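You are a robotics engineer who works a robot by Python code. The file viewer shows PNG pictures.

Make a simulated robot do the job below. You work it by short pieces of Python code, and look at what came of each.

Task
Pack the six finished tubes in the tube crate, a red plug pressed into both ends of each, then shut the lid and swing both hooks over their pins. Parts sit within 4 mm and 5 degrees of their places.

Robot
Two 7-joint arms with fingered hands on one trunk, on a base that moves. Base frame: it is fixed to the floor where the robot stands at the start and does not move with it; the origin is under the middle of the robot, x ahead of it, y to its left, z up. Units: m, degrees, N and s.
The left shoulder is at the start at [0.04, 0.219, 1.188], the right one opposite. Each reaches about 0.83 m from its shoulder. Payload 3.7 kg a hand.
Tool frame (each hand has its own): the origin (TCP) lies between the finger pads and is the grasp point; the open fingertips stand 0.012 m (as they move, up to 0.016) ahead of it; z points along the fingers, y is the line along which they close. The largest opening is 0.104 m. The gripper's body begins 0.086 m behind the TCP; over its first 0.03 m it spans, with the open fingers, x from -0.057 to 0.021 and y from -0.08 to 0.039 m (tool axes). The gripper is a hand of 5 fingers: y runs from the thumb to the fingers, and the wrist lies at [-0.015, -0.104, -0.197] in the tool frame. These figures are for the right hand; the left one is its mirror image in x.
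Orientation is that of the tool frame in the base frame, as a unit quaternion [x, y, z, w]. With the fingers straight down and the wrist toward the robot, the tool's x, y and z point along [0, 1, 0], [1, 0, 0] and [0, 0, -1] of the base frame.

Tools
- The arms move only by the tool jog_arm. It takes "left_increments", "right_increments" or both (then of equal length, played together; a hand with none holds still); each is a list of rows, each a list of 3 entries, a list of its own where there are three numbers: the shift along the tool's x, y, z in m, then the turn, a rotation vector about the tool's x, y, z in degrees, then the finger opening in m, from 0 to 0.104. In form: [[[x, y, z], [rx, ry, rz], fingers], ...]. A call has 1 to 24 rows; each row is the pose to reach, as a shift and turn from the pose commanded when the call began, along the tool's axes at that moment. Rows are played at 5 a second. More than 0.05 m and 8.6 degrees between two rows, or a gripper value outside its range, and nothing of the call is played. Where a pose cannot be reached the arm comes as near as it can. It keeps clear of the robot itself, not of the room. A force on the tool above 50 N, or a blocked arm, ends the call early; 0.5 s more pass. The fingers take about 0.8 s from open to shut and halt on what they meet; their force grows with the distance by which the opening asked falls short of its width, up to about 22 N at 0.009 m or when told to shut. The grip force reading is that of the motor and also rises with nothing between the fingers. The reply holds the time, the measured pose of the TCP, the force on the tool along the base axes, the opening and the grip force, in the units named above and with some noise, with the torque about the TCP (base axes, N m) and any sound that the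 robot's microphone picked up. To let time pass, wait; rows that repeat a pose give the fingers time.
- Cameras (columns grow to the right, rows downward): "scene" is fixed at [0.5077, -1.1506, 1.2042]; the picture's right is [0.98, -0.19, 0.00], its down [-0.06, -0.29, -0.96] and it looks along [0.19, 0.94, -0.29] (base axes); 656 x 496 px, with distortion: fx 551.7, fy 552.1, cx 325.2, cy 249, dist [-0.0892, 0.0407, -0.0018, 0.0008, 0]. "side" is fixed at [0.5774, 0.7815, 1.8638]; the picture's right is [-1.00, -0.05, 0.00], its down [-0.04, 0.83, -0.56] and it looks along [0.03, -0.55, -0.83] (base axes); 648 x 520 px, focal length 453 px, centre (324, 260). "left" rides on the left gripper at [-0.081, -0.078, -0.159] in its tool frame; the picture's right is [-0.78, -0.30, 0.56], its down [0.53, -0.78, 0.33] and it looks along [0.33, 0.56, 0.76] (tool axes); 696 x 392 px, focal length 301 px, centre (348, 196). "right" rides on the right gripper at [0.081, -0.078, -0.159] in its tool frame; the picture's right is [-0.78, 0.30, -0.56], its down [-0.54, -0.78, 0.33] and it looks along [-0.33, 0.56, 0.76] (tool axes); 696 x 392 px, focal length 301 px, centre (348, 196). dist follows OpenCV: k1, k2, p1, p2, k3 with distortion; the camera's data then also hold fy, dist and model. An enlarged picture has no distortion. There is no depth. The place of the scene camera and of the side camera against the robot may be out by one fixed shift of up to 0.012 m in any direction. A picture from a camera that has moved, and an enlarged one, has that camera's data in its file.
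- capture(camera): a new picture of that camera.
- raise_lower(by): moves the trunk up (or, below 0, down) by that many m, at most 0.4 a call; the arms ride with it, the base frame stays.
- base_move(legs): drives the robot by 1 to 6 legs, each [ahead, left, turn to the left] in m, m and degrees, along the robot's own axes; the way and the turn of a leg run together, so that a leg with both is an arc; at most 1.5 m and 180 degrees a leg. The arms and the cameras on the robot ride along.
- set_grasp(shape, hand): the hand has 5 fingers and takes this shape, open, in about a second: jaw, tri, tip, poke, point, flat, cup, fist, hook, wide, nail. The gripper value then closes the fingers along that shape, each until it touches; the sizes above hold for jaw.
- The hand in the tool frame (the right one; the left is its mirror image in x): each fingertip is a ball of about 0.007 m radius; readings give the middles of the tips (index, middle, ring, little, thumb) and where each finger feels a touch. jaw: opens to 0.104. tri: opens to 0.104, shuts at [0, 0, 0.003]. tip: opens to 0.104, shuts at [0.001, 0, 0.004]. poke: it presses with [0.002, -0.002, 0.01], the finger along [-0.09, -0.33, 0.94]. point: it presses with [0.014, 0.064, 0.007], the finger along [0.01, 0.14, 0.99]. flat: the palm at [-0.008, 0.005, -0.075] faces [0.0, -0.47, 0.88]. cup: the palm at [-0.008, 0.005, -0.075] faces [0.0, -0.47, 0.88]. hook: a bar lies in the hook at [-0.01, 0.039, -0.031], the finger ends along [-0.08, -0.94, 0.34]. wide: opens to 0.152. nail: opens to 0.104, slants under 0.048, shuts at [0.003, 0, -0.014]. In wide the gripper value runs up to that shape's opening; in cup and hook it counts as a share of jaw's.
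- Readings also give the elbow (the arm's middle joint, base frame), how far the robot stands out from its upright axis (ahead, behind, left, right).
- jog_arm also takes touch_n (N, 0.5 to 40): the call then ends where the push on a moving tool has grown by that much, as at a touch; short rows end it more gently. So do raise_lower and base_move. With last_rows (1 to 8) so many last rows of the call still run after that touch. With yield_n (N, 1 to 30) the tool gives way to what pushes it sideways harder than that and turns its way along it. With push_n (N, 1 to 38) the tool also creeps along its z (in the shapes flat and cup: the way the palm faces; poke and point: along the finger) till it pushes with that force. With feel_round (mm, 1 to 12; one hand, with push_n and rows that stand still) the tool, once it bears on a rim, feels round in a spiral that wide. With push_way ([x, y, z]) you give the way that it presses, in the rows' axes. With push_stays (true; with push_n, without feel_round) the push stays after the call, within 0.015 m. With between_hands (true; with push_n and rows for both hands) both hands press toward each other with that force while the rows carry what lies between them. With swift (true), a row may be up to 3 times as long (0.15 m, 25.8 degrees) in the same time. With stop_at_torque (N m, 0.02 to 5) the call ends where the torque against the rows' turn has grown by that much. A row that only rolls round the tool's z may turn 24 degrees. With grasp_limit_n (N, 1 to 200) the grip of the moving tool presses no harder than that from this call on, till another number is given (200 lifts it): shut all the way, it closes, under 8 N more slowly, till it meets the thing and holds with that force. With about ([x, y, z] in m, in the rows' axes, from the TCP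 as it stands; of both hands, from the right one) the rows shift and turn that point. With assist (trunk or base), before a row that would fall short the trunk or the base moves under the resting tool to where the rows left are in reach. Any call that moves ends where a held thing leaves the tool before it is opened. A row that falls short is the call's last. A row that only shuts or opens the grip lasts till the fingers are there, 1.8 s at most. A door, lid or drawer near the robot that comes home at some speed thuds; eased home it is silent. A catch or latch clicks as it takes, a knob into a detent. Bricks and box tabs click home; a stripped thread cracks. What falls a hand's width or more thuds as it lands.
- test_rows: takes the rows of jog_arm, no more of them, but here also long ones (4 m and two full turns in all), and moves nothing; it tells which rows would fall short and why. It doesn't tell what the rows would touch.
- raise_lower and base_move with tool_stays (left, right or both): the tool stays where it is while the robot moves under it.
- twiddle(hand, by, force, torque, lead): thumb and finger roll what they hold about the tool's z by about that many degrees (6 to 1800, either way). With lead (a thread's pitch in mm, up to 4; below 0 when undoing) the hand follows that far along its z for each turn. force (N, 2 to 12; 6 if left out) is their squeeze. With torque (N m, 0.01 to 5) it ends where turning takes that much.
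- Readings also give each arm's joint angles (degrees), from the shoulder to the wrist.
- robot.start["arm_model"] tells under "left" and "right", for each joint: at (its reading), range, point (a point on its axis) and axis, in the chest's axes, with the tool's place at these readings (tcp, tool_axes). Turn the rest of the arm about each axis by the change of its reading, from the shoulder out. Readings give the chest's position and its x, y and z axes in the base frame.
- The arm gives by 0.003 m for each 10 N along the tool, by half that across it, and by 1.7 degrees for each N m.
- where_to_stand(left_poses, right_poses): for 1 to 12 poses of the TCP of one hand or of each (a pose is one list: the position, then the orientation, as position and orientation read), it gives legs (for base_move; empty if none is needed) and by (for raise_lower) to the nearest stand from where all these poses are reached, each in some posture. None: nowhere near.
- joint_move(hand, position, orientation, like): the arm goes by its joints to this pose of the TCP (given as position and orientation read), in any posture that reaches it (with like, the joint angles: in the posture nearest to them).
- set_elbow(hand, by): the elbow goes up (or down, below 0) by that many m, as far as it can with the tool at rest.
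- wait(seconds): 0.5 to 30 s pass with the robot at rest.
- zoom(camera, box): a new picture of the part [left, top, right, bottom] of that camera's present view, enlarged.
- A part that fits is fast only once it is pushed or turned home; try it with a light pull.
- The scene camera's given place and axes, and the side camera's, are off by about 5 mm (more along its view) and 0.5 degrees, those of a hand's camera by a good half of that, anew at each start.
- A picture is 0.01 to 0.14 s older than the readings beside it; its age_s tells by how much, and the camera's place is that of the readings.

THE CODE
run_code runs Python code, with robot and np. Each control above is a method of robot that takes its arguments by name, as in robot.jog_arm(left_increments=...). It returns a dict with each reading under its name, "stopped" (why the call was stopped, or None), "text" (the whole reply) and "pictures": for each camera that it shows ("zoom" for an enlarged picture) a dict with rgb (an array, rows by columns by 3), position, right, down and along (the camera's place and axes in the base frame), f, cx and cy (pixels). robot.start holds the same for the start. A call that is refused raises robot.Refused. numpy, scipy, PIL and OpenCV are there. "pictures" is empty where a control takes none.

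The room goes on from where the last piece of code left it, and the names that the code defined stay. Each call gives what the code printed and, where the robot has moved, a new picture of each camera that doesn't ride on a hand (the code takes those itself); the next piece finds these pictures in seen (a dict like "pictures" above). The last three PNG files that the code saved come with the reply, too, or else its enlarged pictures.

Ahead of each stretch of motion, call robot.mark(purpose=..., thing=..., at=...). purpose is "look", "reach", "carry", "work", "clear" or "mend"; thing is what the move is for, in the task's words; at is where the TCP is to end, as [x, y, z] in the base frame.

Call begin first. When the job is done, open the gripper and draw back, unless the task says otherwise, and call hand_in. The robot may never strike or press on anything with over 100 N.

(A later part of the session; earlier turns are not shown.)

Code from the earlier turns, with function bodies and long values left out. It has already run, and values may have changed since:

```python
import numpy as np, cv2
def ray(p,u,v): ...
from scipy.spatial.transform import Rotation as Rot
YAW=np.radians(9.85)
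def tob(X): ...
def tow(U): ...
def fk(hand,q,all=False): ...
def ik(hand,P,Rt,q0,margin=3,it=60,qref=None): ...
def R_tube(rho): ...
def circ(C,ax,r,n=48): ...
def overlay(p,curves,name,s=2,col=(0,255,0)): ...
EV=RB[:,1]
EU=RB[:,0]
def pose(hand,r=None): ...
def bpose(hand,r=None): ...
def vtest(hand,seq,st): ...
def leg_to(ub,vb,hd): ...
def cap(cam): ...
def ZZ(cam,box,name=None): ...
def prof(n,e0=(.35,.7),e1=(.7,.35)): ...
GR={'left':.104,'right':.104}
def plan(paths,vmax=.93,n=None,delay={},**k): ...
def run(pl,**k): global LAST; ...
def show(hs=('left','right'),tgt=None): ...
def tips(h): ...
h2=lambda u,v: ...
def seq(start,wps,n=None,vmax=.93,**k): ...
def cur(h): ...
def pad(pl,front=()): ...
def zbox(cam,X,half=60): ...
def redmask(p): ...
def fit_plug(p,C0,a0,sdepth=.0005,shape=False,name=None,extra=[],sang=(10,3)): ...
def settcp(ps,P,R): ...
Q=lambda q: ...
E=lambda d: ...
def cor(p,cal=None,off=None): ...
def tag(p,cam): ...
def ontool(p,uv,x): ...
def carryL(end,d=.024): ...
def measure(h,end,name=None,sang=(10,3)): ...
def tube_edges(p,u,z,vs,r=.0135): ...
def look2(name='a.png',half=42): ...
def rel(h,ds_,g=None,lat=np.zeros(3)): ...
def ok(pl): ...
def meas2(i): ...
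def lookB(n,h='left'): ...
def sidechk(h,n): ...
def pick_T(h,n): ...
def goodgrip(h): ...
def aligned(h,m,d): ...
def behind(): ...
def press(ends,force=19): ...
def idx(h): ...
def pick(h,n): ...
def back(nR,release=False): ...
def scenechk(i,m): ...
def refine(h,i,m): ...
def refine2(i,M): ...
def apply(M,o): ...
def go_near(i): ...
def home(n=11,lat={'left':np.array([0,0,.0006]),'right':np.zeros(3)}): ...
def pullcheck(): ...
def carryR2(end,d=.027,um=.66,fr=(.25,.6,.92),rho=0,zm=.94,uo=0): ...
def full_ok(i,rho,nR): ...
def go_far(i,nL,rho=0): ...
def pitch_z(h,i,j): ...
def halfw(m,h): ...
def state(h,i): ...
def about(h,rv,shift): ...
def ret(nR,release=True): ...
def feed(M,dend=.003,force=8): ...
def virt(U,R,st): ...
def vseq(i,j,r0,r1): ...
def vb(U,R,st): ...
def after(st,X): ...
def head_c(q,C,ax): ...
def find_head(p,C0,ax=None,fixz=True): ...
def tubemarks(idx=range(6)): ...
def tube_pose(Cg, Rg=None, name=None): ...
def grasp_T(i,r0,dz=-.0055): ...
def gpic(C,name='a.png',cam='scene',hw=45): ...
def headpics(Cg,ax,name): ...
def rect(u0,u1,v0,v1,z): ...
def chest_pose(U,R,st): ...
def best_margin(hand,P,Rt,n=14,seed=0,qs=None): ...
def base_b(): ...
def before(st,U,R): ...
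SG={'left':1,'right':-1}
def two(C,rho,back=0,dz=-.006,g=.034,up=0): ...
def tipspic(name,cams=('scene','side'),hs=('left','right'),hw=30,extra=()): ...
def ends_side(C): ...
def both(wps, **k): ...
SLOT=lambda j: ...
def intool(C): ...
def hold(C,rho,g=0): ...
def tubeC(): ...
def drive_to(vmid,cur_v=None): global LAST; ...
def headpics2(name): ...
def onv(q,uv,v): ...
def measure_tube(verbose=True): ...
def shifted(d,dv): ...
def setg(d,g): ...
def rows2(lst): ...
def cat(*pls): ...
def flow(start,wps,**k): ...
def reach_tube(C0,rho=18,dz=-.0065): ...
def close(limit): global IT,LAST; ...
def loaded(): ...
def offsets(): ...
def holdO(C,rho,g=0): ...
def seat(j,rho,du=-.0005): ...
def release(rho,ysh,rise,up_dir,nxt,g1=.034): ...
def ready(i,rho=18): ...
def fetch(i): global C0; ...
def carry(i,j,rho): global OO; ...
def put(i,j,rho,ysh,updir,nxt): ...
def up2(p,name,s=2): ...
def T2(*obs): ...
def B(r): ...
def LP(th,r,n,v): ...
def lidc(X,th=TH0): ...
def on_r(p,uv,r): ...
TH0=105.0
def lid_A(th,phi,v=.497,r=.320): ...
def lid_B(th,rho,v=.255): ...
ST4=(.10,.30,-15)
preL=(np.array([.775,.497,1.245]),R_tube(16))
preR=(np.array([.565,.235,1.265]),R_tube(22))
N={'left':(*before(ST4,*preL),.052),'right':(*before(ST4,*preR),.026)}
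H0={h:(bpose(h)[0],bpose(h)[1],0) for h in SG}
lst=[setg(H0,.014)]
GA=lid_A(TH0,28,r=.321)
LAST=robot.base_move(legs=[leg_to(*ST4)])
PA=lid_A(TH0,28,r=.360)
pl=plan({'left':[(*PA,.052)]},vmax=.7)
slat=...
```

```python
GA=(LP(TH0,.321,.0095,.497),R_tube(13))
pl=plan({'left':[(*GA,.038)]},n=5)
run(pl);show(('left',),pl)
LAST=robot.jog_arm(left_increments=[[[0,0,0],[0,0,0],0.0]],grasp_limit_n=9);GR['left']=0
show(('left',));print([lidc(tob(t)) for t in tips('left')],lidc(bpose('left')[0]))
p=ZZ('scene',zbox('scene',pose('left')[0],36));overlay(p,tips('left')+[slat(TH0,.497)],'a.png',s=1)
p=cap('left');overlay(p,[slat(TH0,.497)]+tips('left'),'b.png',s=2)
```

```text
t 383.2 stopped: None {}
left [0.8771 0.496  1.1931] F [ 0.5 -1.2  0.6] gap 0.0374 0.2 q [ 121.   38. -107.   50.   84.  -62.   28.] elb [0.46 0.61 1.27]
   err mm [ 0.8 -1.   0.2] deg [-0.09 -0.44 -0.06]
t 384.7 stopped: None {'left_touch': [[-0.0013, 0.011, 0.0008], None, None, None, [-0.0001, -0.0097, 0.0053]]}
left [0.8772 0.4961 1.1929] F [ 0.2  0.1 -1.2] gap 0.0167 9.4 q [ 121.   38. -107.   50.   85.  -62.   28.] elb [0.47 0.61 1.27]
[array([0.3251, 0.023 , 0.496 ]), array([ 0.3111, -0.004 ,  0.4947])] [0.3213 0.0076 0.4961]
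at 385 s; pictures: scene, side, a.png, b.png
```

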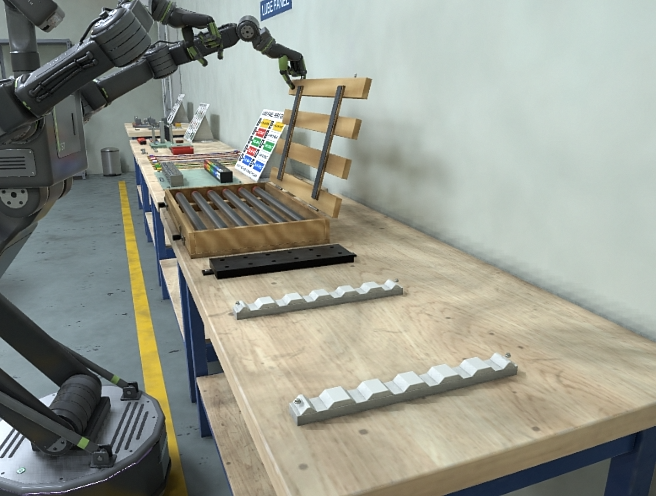

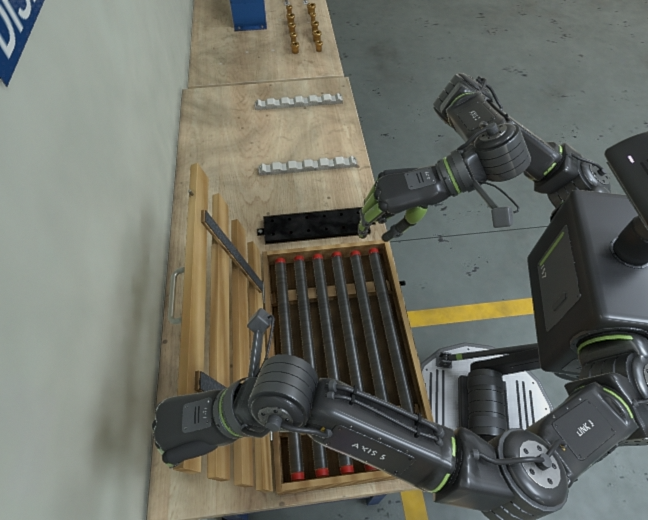

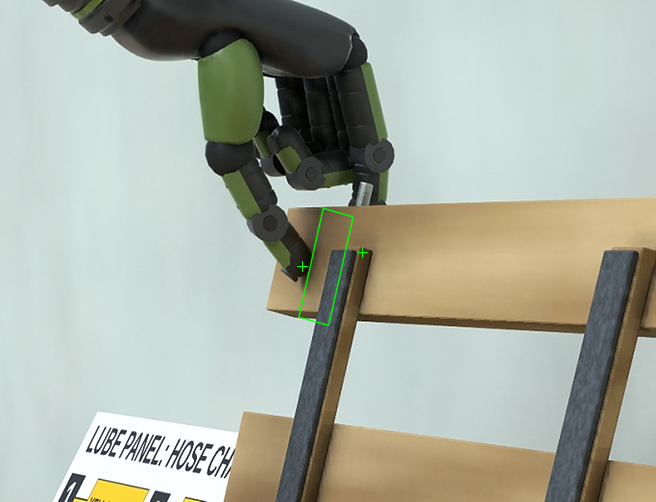

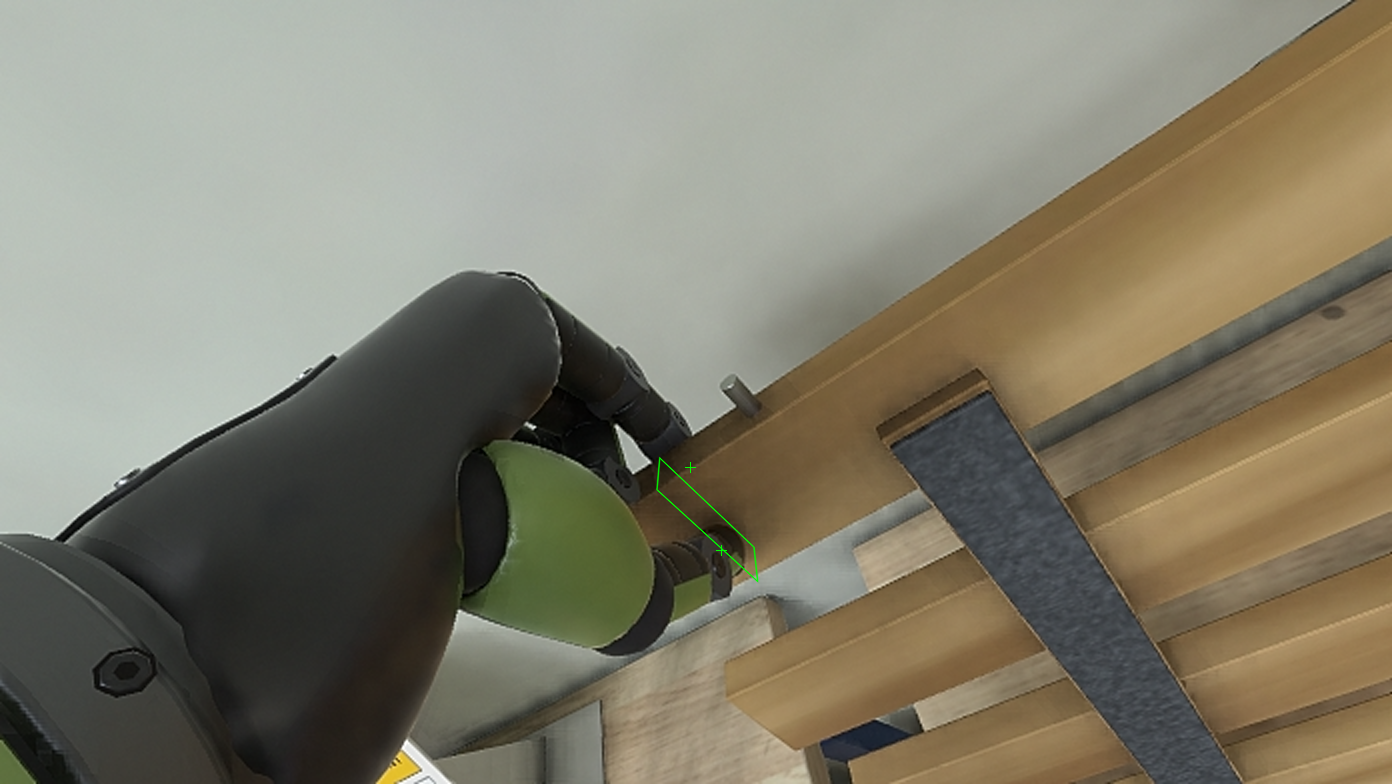

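```python
cA=lidc(bpose('left')[0]);THH=55
w=prof(14,e0=(.2,.45,.75),e1=(.75,.45,.2));ss=np.cumsum(w)/w.sum()
ls=[(LP(TH0-(TH0-THH)*s,cA[0]-.001*s,cA[1]+.002*s,cA[2]),R_tube(13+7*s),0) for s in ss]
rs=seq(cur('right'),[(np.array([.622,.254,1.255]),R_tube(6),.024)],n=9)
pl=pad({'left':ls,'right':rs},front=('right',))
robot.mark(purpose='work',thing='lid of the tube crate (shut it)',at=list(map(float,tow(ls[-1][0]))))
if ok(pl):
    run(pl);show(tgt=pl);print([lidc(tob(t),THH) for t in tips('left')])
    def handle(th): return [np.array([tow(LP(th,.314,n,v)) for n,v in [(.0178,.2096),(.0505,.2096),(.0505,.3101),(.0178,.3101)]])]
    ex=handle(THH)+[slat(THH,-.023),slat(THH,.545)]
    p=ZZ('scene',zbox('scene',tow(LP(THH,.314,.03,.2)),70));overlay(p,ex+tips('right'),'a.png',s=2)
    p=cap('right');overlay(p,ex+tips('right'),'b.png',s=2)
```

```text
14 ['every row is in reach']
t 388.7 stopped: None {'left_touch': [[-0.0006, 0.0065, 0.0046], None, None, None, [-0.0008, -0.0103, 0.0017]]}
left [0.6054 0.4946 1.1525] F [-2.3  1.6 -1.4] gap 0.0144 9.4 q [ 142.   75. -108.  131.   68.  -86.   68.] elb [0.34 0.77 1.22]
   err mm [-2.7 -1.4 -0.7] deg [-0.02  0.3   0.19]
right [0.6246 0.2556 1.2546] F [-0.3 -0.  -0.3] gap 0.0226 0.0 q [117.  -1. -67.  65.  71. -94.  50.] elb [0.36 0.03 1.29]
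   err mm [ 2.6  1.6 -0.4] deg [-0.1   0.07 -0.02]
[array([0.3149, 0.0174, 0.4945]), array([ 0.3226, -0.0091,  0.4934])]
at 389 s; pictures: scene, side, a.png, b.png
```

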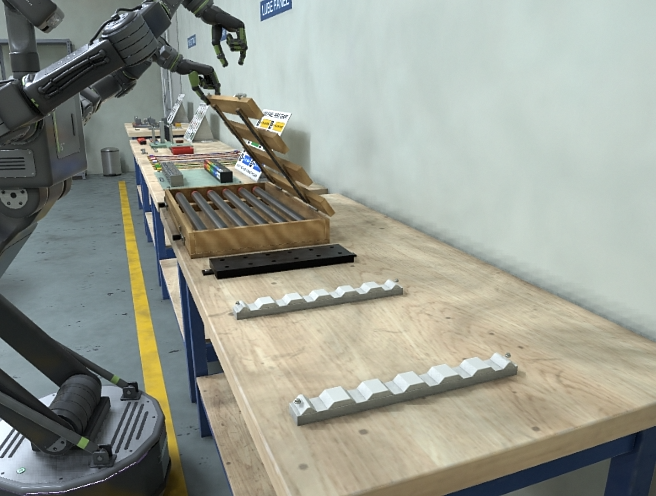

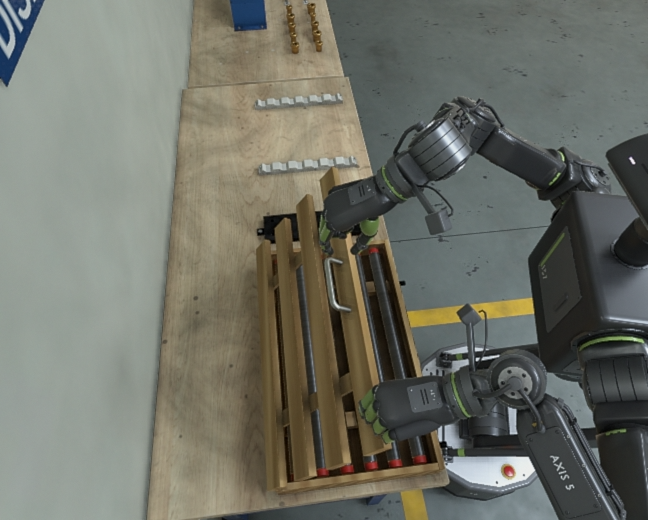

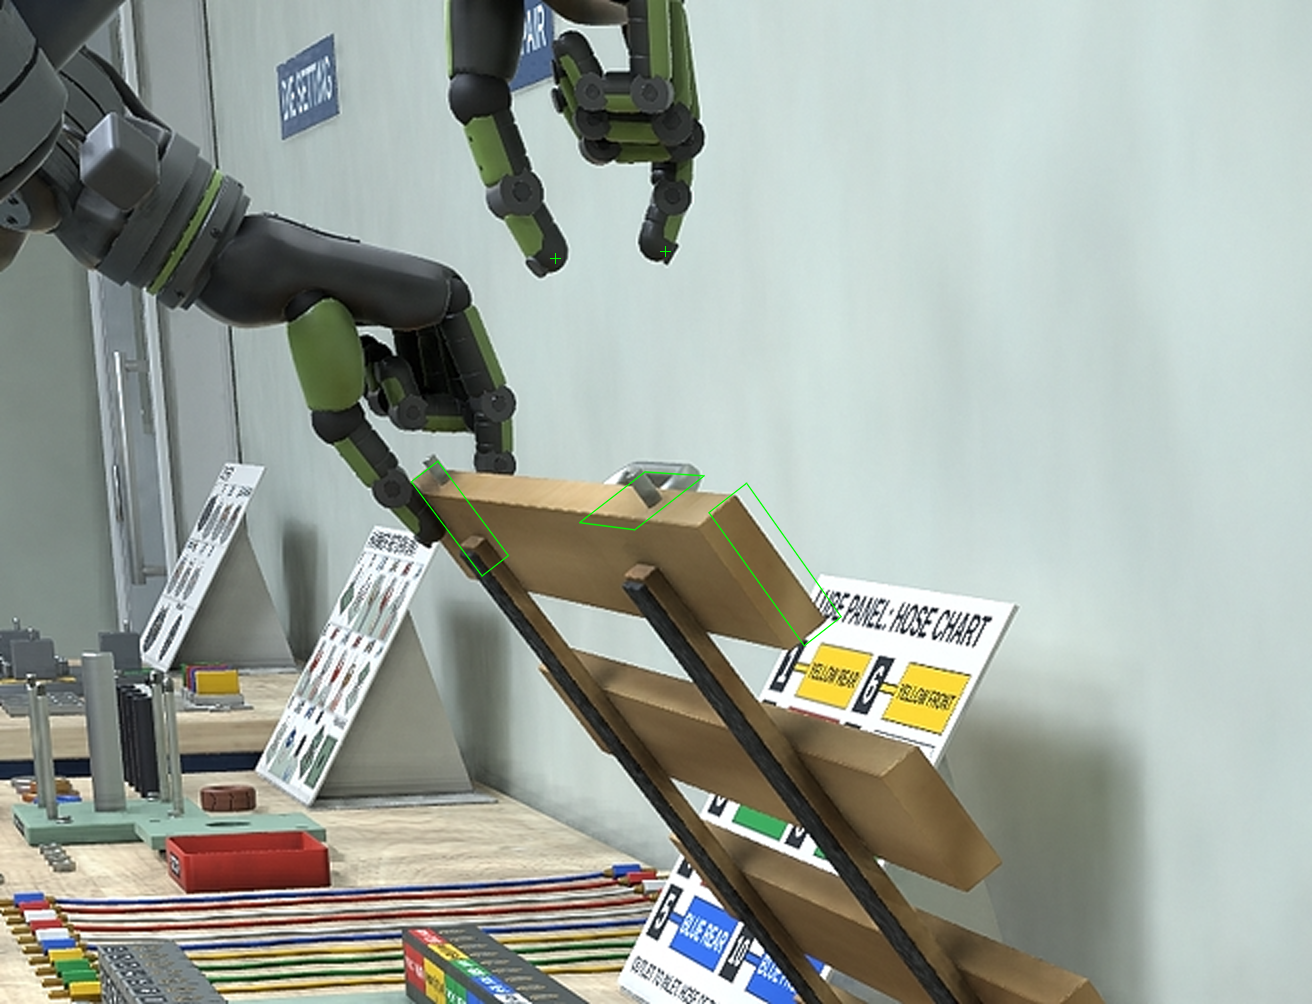

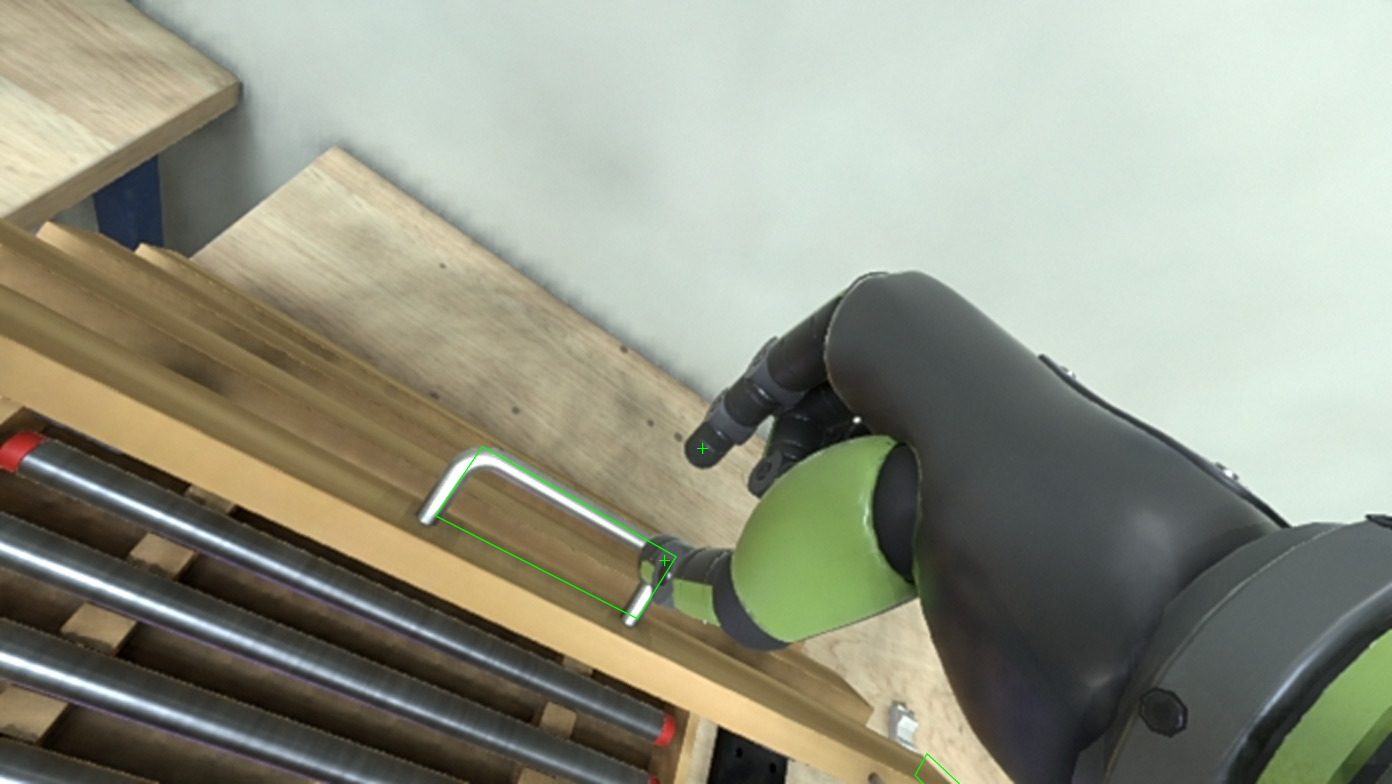

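```python
pR=p
pS=ZZ('side',[290,245,390,325]);pC=ZZ('scene',[215,80,275,125])
up2(pS,'a.png');up2(pC,'b.png')
pRz=ZZ('right',[190,200,360,320]);up2(pRz,'c.png')
```

```text
at 389 s; pictures: a.png, b.png, c.png
```

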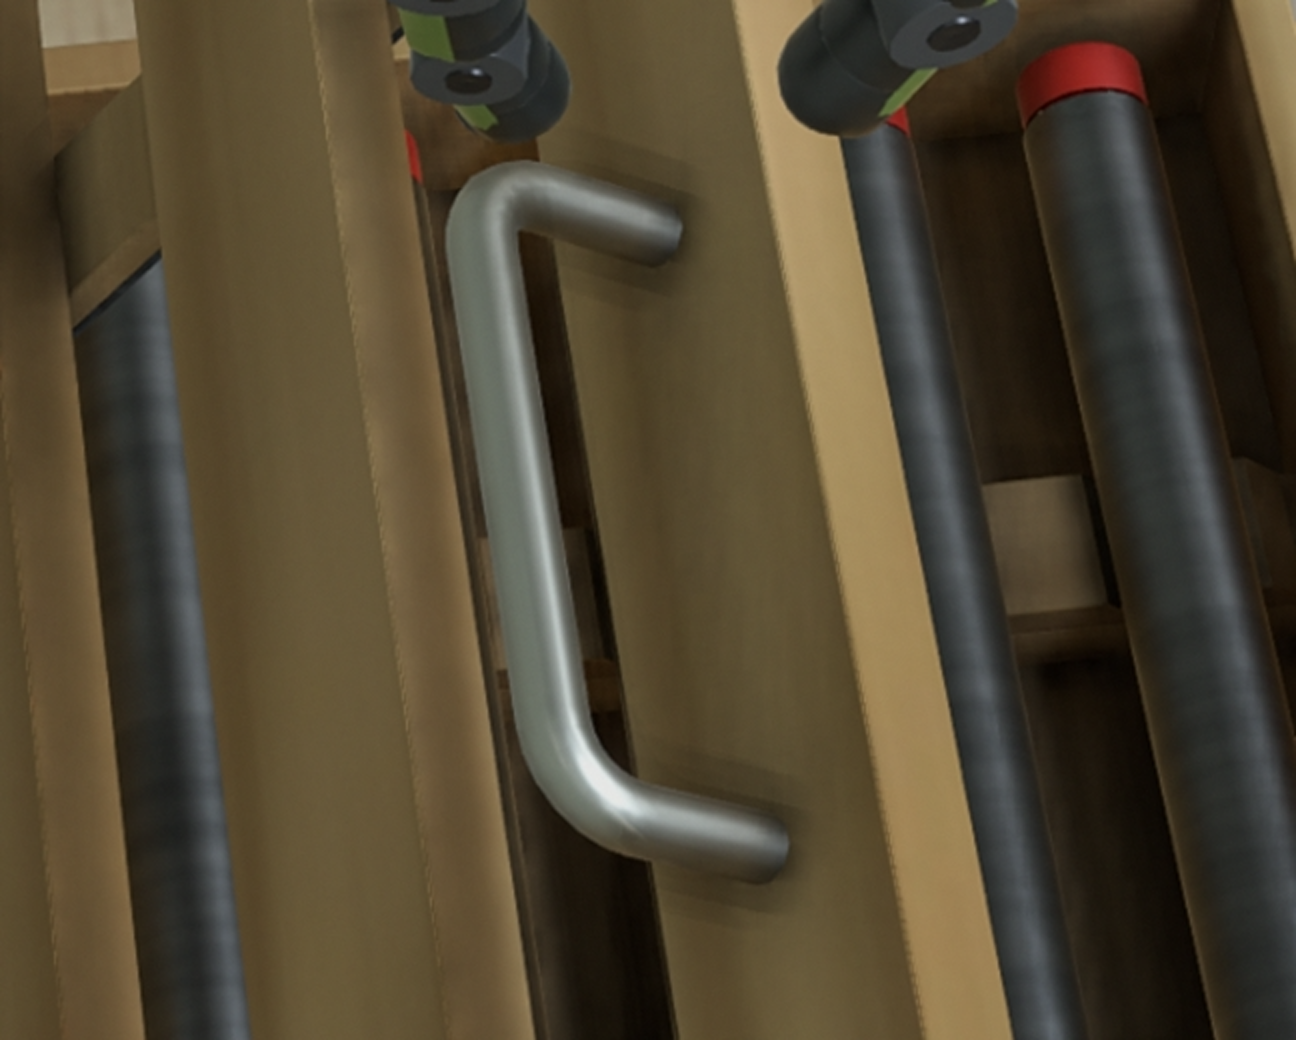

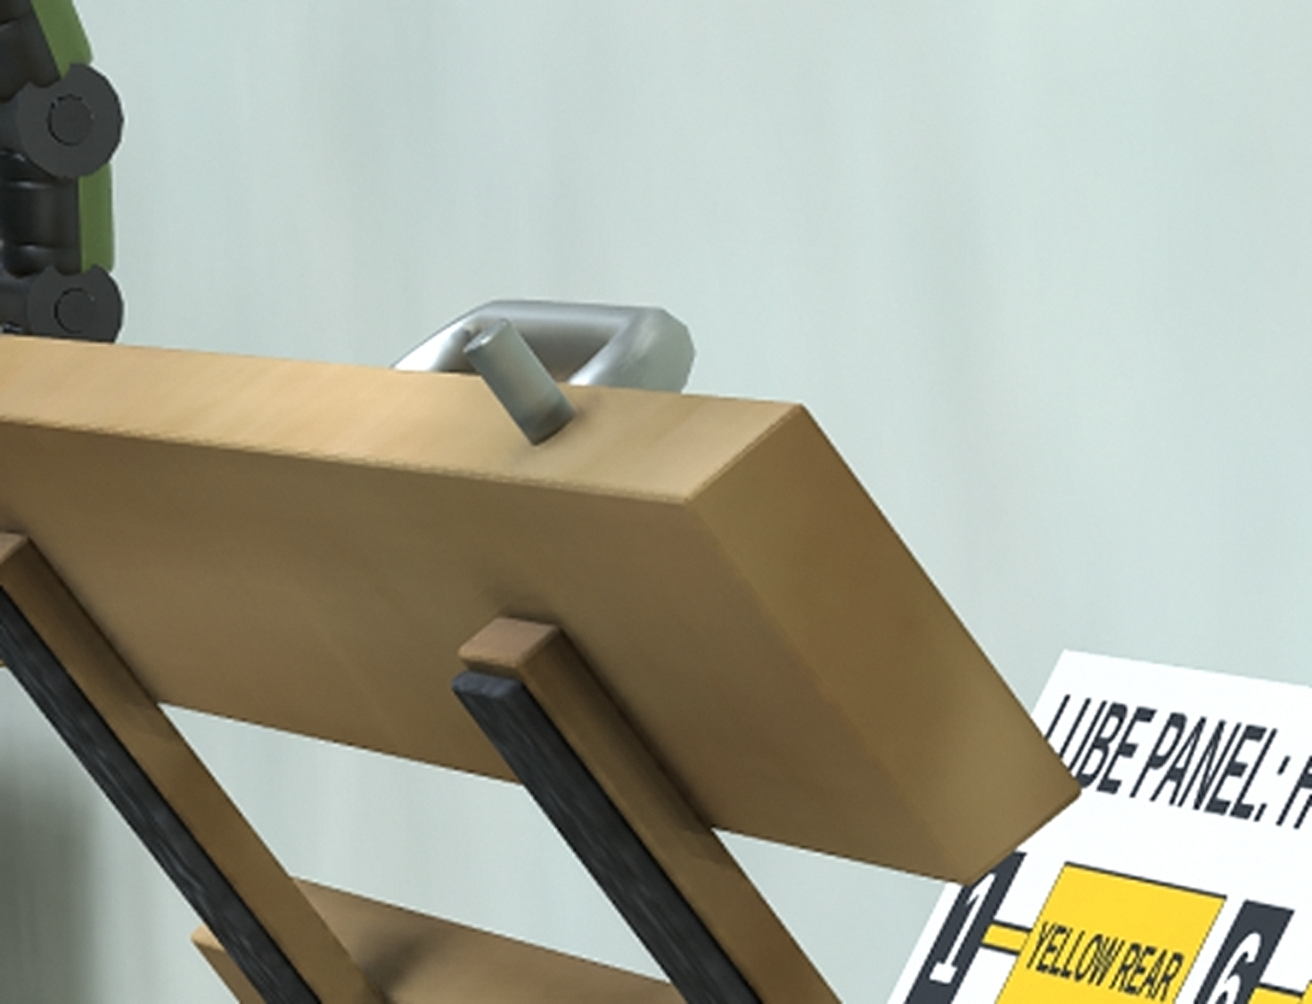

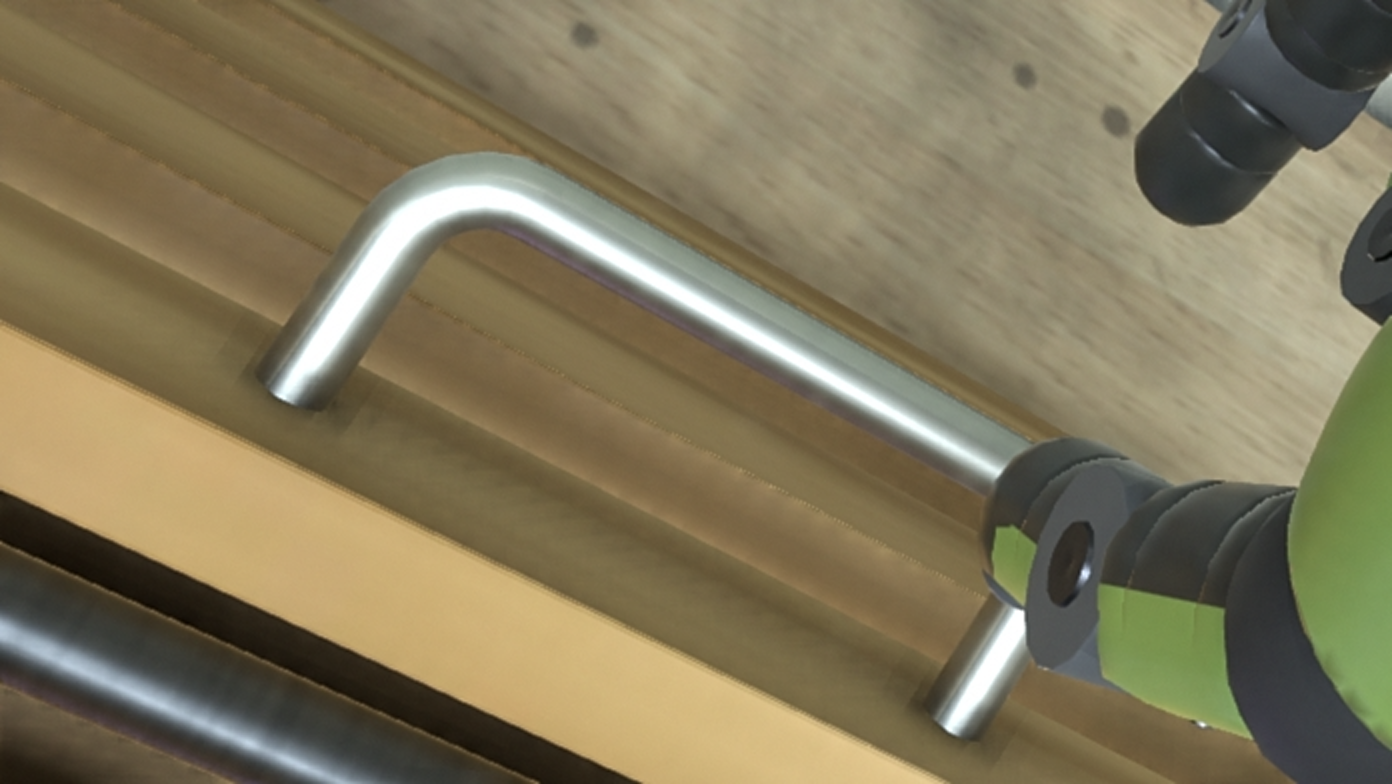

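```python
def uzline(p,uv):
    o,d=ray(cor(p),*h2(*uv));o=tob(o);d=tob(d);n=np.array([d[2],-d[0]]);n/=np.linalg.norm(n);return n,n@o[[0,2]]
def uzfit(obs):
    A=np.array([uzline(*o)[0] for o in obs]);b=np.array([uzline(*o)[1] for o in obs]);x=np.linalg.lstsq(A,b,rcond=None)[0];return x,((A@x-b)*1e3).round(1)
oS=[(pS,(484.5,260)),(pS,(549.5,700))];oC=[(pC,(652,349))];oR=[(pRz,(700,285)),(pRz,(950,426))]
print('side+scene',uzfit(oS+oC));print('side+right',uzfit(oS+oR));print('all',uzfit(oS+oC+oR))
print('pin -v top',tob(onv(cor(pC),h2(486,338),.061)),'corner',tob(onv(cor(pC),h2(687,502),-.023)),tob(onv(cor(pC),h2(802,404),-.023)))
X=tob(onv(cor(pC),h2(687,502),-.023));print(lidc(X,54),lidc(X,54.2))
print('bar dia',(uzline(pS,(448,260))[1]-uzline(pS,(448,260))[0]@[.643,1.172])-(uzline(pS,(521,260))[1]-uzline(pS,(521,260))[0]@[.643,1.172]))
```

```text
side+scene (array([0.6419, 1.1707]), array([-0.,  0., -0.]))
side+right (array([0.6424, 1.1759]), array([-0.,  0., -0.,  0.]))
all (array([0.6431, 1.1719]), array([-1. , -1. , -1.2,  1.2,  1.2]))
pin -v top [0.5872 0.061  1.1749] corner [ 0.5886 -0.023   1.1603] [ 0.6008 -0.023   1.1696]
[ 0.3373  0.0035 -0.023 ] [ 0.3373  0.0024 -0.023 ]
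bar dia -0.010122544894536789
at 389 s; pictures: none, as the robot has not moved
```

```python
BAR=np.array([.6442,.257,1.171]);RB=R_tube(-1);GB=BAR-RB@np.array([0,0,-.0025])
robot.mark(purpose='reach',thing='handle of the lid',at=list(map(float,tow(GB))))
pl=plan({'right':[(GB+[0,0,.035],R_tube(1),.026),(GB,RB,.025)]},n=7,e1=(.7,.45,.25))
if ok(pl):
    run(pl);show(tgt=pl)
    p=ZZ('scene',zbox('scene',pose('right')[0],30));overlay(p,tips('right'),'a.png',s=1)
    p=ZZ('right',[270,170,440,290]);overlay(p,tips('right')+[np.array([tow(BAR+[0,t,0]) for t in (-.04,.04)])],'b.png',s=1)
    print((BAR-bpose('right')[0])@bpose('right')[1])
```

```text
Traceback (most recent call last):
  File "code149", line 5, in <module>
    if ok(pl):
       ~~^^^^
  File "code50", line 3, in ok
    n,t=test(pl);print(n,t);return t==['every row is in reach']
        ~~~~^^^^
  File "code21", line 41, in test
    t=robot.test_rows(**rows_of(pl))['text']; return n,[l for l in t.split('\n') if 'fingertips' not in l]
      ~~~~~~~~~~~~~~~^^^^^^^^^^^^^^^
Refused: 1.7032664961562665 is not a number from -1.5 to 1.5
at 389 s; pictures: none, as the robot has not moved
```

```python
RB=Rot.from_euler('z',YAW).as_matrix()
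assert np.allclose(RB[:,0],EU,atol=1e-6) and np.allclose(RB[:,1],EV,atol=1e-6)
assert np.linalg.norm(bpose('right')[0]-[.6246,.2556,1.2546])<.001
Rbar=R_tube(-1);GB=BAR-Rbar@np.array([0,0,-.0025])
robot.mark(purpose='reach',thing='handle of the lid',at=list(map(float,tow(GB))))
pl=plan({'right':[(GB+[0,0,.035],R_tube(1),.026),(GB,Rbar,.025)]},n=7,e1=(.7,.45,.25))
if ok(pl):
    run(pl);show(tgt=pl)
    p=ZZ('scene',zbox('scene',pose('right')[0],30));overlay(p,tips('right'),'a.png',s=1)
    p=ZZ('right',[270,170,440,290]);overlay(p,tips('right')+[np.array([tow(BAR+[0,t,0]) for t in (-.04,.04)])],'b.png',s=1)
    print((BAR-bpose('right')[0])@bpose('right')[1])
```

```text
7 ['every row is in reach']
t 390.8 stopped: None {'left_touch': [[-0.0004, 0.0075, 0.0045], None, None, None, [-0.001, -0.0099, 0.0011]]}
left [0.6052 0.4944 1.1524] F [-1.3  1.5 -3.3] gap 0.015 8.9 q [ 142.   75. -108.  131.   68.  -86.   68.] elb [0.34 0.77 1.22]
right [0.6419 0.2551 1.1691] F [0.4 0.5 1.2] gap 0.0226 0.0 q [113.  -0. -78.  66.  78. -88.  52.] elb [0.37 0.02 1.26]
   err mm [-2.2 -1.9  0.6] deg [0.33 0.03 0.13]
[ 0.0019  0.0023 -0.0019]
at 391 s; pictures: scene, side, a.png, b.png
```

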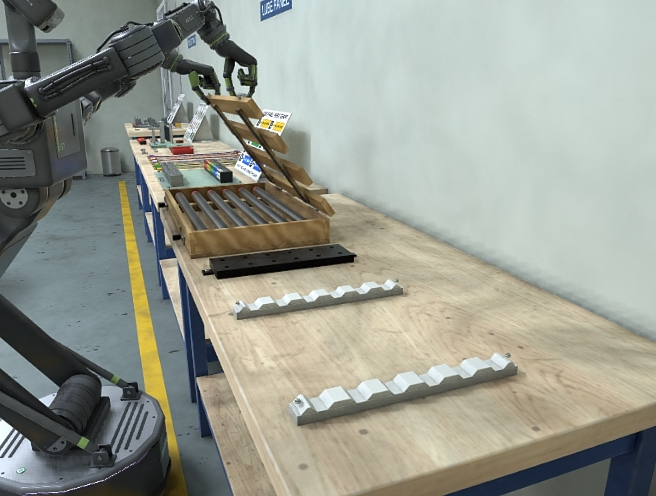

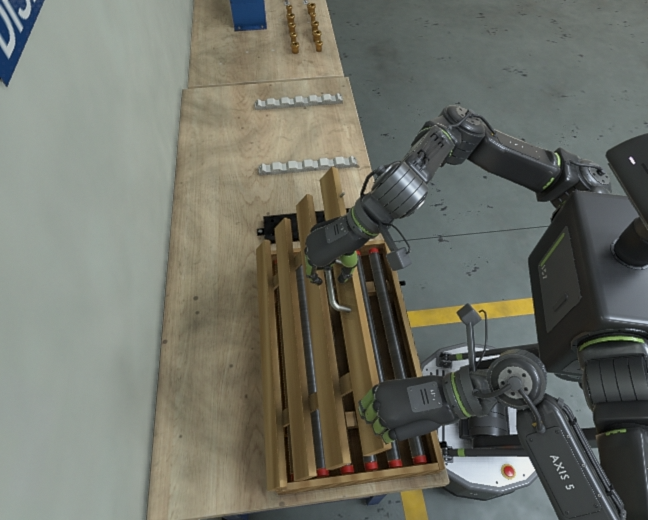

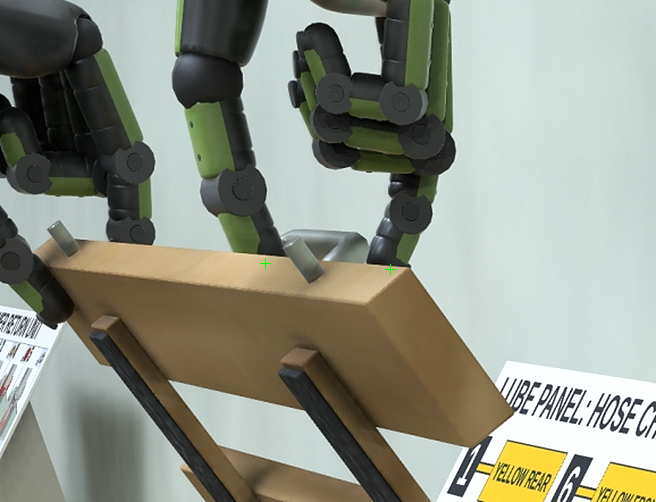

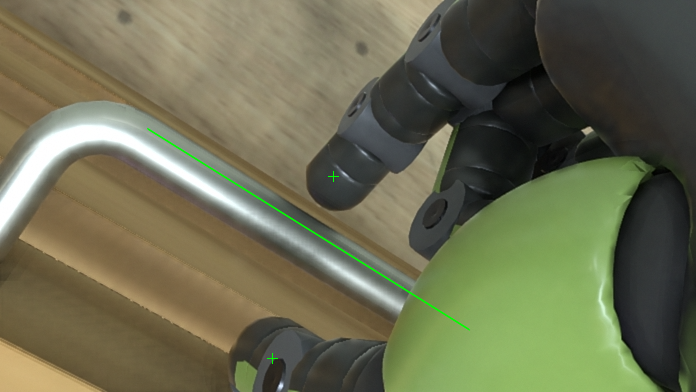

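```python
LAST=robot.jog_arm(right_increments=[[[0,0,0],[0,0,0],0.0]],grasp_limit_n=16);GR['right']=0
show();print(np.array(LAST['right_fingertips'])[[0,4]])
p=ZZ('scene',zbox('scene',pose('right')[0],30));overlay(p,tips('right'),'a.png',s=1)
p=ZZ('right',[270,170,440,290]);overlay(p,tips('right')+[np.array([tow(BAR+[0,t,0]) for t in (-.04,.04)])],'b.png',s=1)
```

```text
t 392.3 stopped: None {'left_touch': [[-0.0007, 0.0079, 0.0048], None, None, None, [-0.0001, -0.0095, 0.0013]], 'right_touch': [[0.0016, 0.005, 0.0006], None, None, None, [0.0002, -0.0041, 0.0005]]}
left [0.6059 0.4943 1.1527] F [-0.9  1.6 -1.6] gap 0.0154 9.2 q [ 142.   75. -108.  131.   68.  -86.   68.] elb [0.34 0.77 1.22]
right [0.6435 0.256  1.166 ] F [2.2 0.6 0. ] gap 0.0035 15.2 q [113.  -0. -78.  66.  78. -88.  52.] elb [0.37 0.02 1.26]
[[ 0.0021  0.008   0.0039]
 [-0.0003 -0.0093  0.0023]]
at 392 s; pictures: scene, side, a.png, b.png
```

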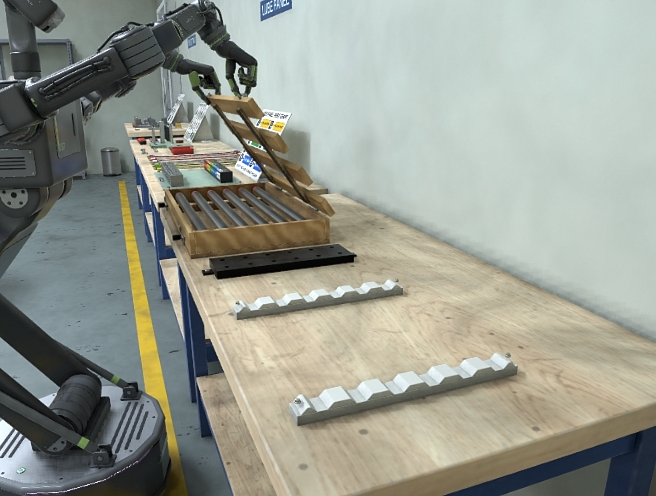

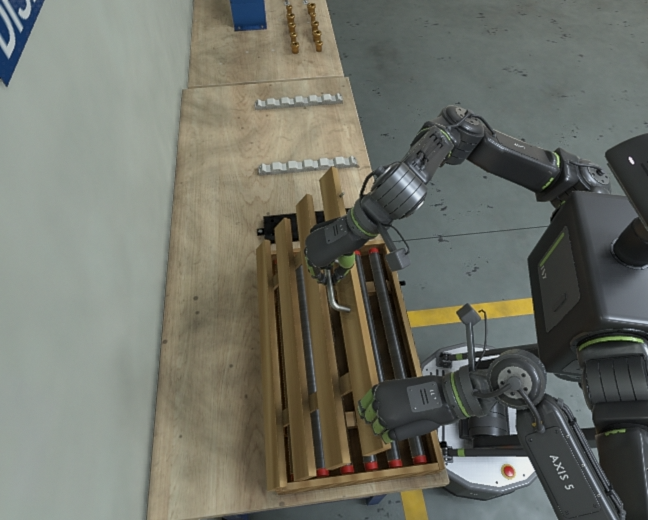

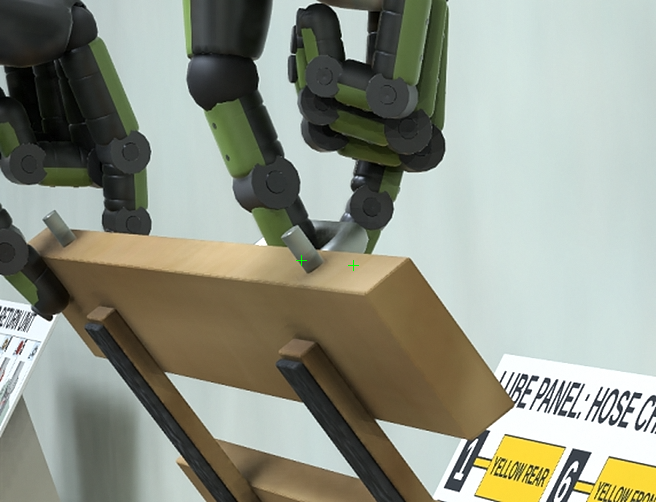

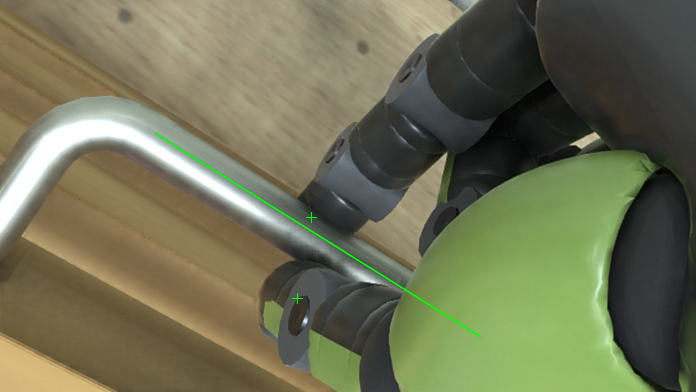

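```python
THN=54.1
Ur,Rr=bpose('right');offB=Ur+Rr@np.array([0,0,-.003])-LP(THN,.3145,.0523,Ur[1]);print(offB)
def onarc(th):
    R=R_tube(-1+11*(THN-th)/THN);return (LP(th,.3145,.0523,Ur[1])+offB-R@np.array([0,0,-.003]),R,0)
Ul,Rl=bpose('left');rh=LP(THN,1,0,0)-LP(THN,0,0,0)
ls=[(Ul,Rl,.036)]+seq((Ul,Rl,.036),[(Ul+rh*.052+[0,.012,0],R_tube(18),.036)],n=4)
robot.mark(purpose='clear',thing='lid of the tube crate (left hand lets go)',at=list(map(float,tow(ls[-1][0]))))
w=prof(13,e0=(.2,.45,.75),e1=(.8,.6,.4,.2));ss=np.cumsum(w)/w.sum()
rs=[onarc(THN+(3.2-THN)*s) for s in ss]
print(ok({'left':ls}),ok({'right':rs+[onarc(-1.5)]}))
run({'left':ls});show();print([lidc(tob(t),THN) for t in tips('left')])
assert min(lidc(tob(t),THN)[0] for t in tips('left'))>.356 and LAST['right_finger_force']>10
robot.mark(purpose='work',thing='lid of the tube crate (ease it shut)',at=list(map(float,tow(onarc(0)[0]))))
Ur2,Rr2=bpose('right');offB=offB+(Ur2-Ur)*.5
pl={'right':[onarc(THN+(3.2-THN)*s) for s in ss]}
run(pl);show(tgt=pl)
p=ZZ('scene',[150,170,350,270]);overlay(p,[slat(0,-.023),slat(3.2,-.023)],'a.png',s=2)
```

```text
[ 0.0016 -0.     -0.0017]
5 ['every row is in reach']
14 ['every row is in reach']
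True True
t 394.6 stopped: None {'right_touch': [[0.0011, 0.0049, 0.0005], None, None, None, [-0.0001, -0.0051, 0.0007]]}
left [0.5746 0.5072 1.1953] F [-0.1 -0.5 -0.8] gap 0.0374 0.1 q [ 151.   75. -106.  129.   78.  -92.   64.] elb [0.33 0.78 1.23]
right [0.6431 0.2557 1.1658] F [-0.5  0.9 -1.3] gap 0.0032 16.1 q [113.  -0. -78.  66.  78. -88.  52.] elb [0.37 0.02 1.27]
[array([0.3626, 0.0349, 0.5074]), array([ 0.3781, -0.0136,  0.5079])]
t 397.7 stopped: None {'right_touch': [[0.0027, 0.0047, -0.0022], None, None, None, [0.0021, -0.0022, -0.0028]]}
left [0.5754 0.5067 1.195 ] F [0.1 0.3 0.1] gap 0.0374 0.0 q [ 151.   75. -106.  129.   78.  -92.   64.] elb [0.33 0.78 1.23]
right [0.476  0.2542 0.9515] F [ 3.2 -1.1  0.5] gap 0.0032 16.0 q [ 98.  11. -98. 129.  46. -92. 105.] elb [ 0.38 -0.05  1.18]
   err mm [ 1.2 -1.6  1.2] deg [ 0.1  -0.02 -0.16]
at 398 s; pictures: scene, side, a.png
```

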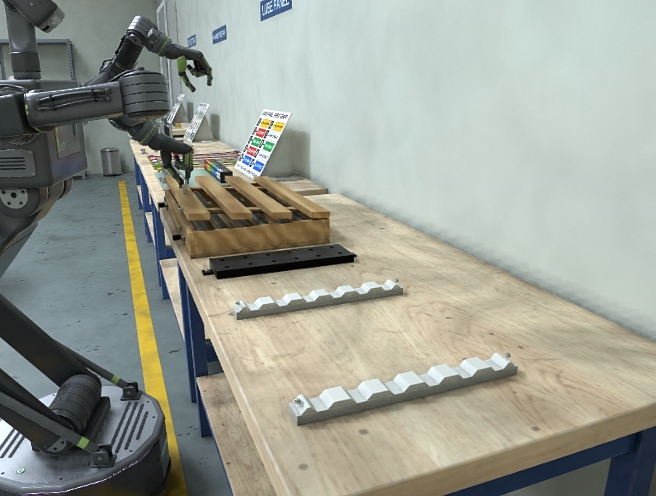

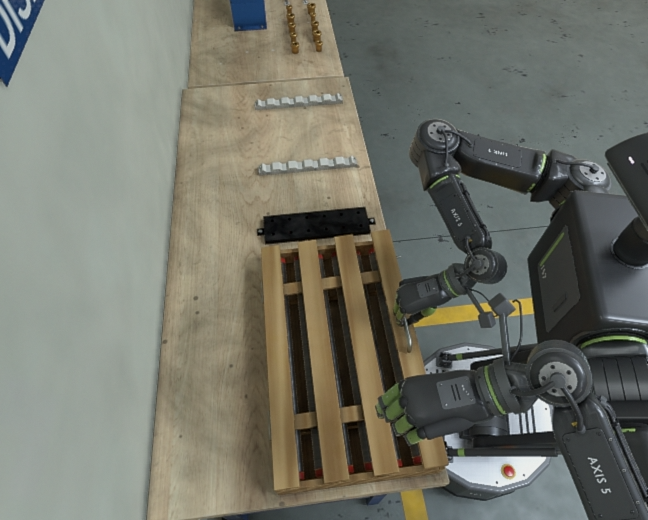

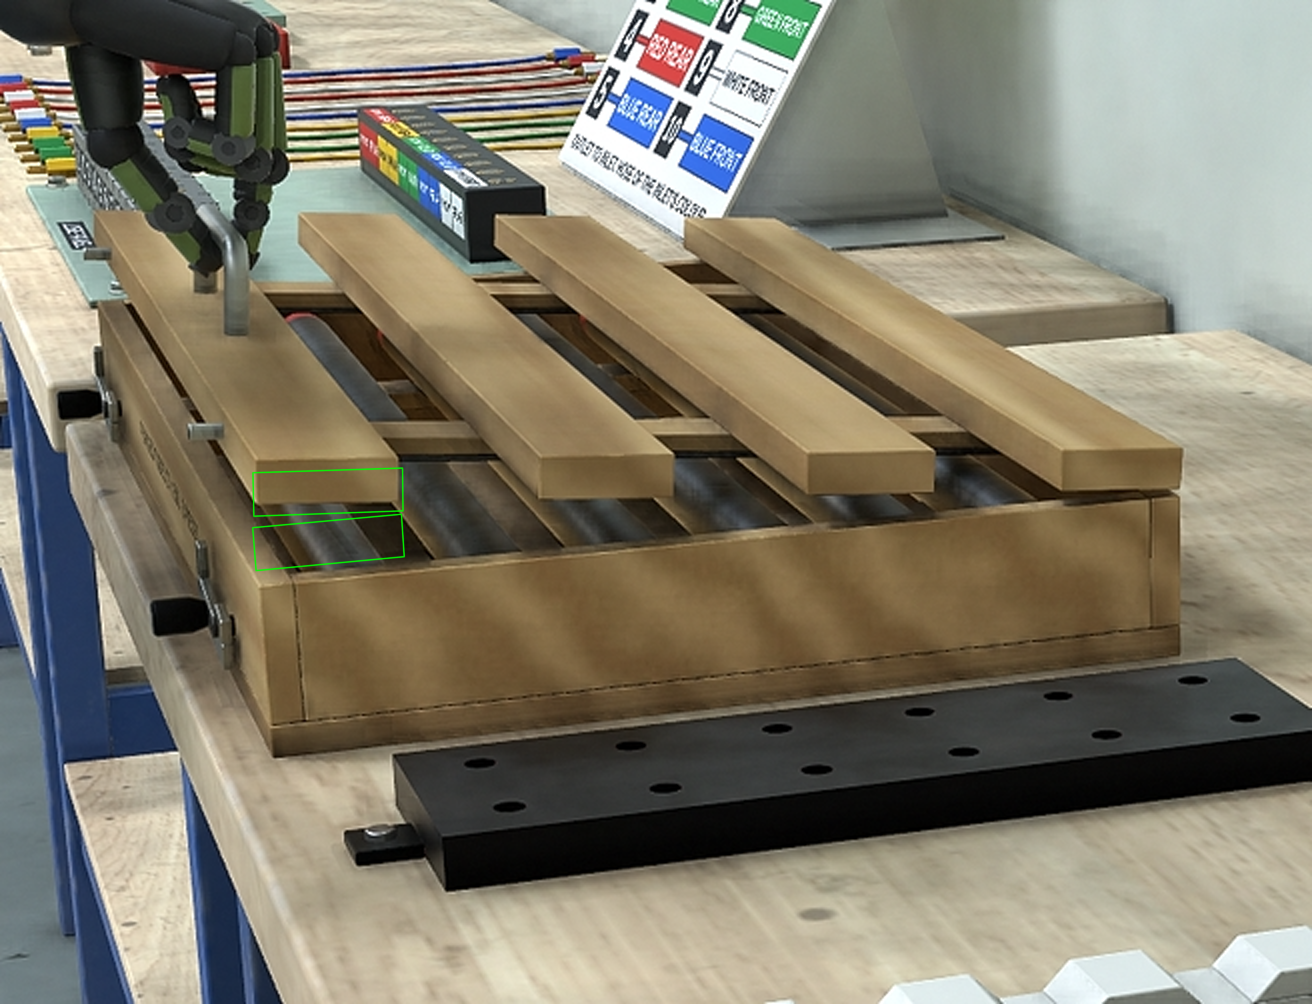

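```python
U_,R_=bpose('right')
pl=plan({'right':[(U_+[-.0008,0,-.032],R_,0)]},n=7,e0=(.6,),e1=(.7,.5))
run(pl,touch_n=5);show(('right',),pl);print(LAST['right_fingertips'][0],LAST['right_fingertips'][4])
p=ZZ('scene',[150,170,350,270]);overlay(p,[slat(0,-.023)],'a.png',s=2)
```

```text
t 399.6 stopped: None {'heard': 'thud'}
right [0.4737 0.2552 0.9208] F [-1.4  0.2  0.7] gap 0.0036 10.3 q [  94.   11. -102.  128.   41.  -91.  106.] elb [ 0.38 -0.04  1.16]
   err mm [-1.5  1.   1.3] deg [-0.26 -0.07  0.07]
[0.0033, 0.0015, 0.0024] [0.0012, -0.0063, 0.0014]
at 400 s; pictures: scene, side, a.png
```

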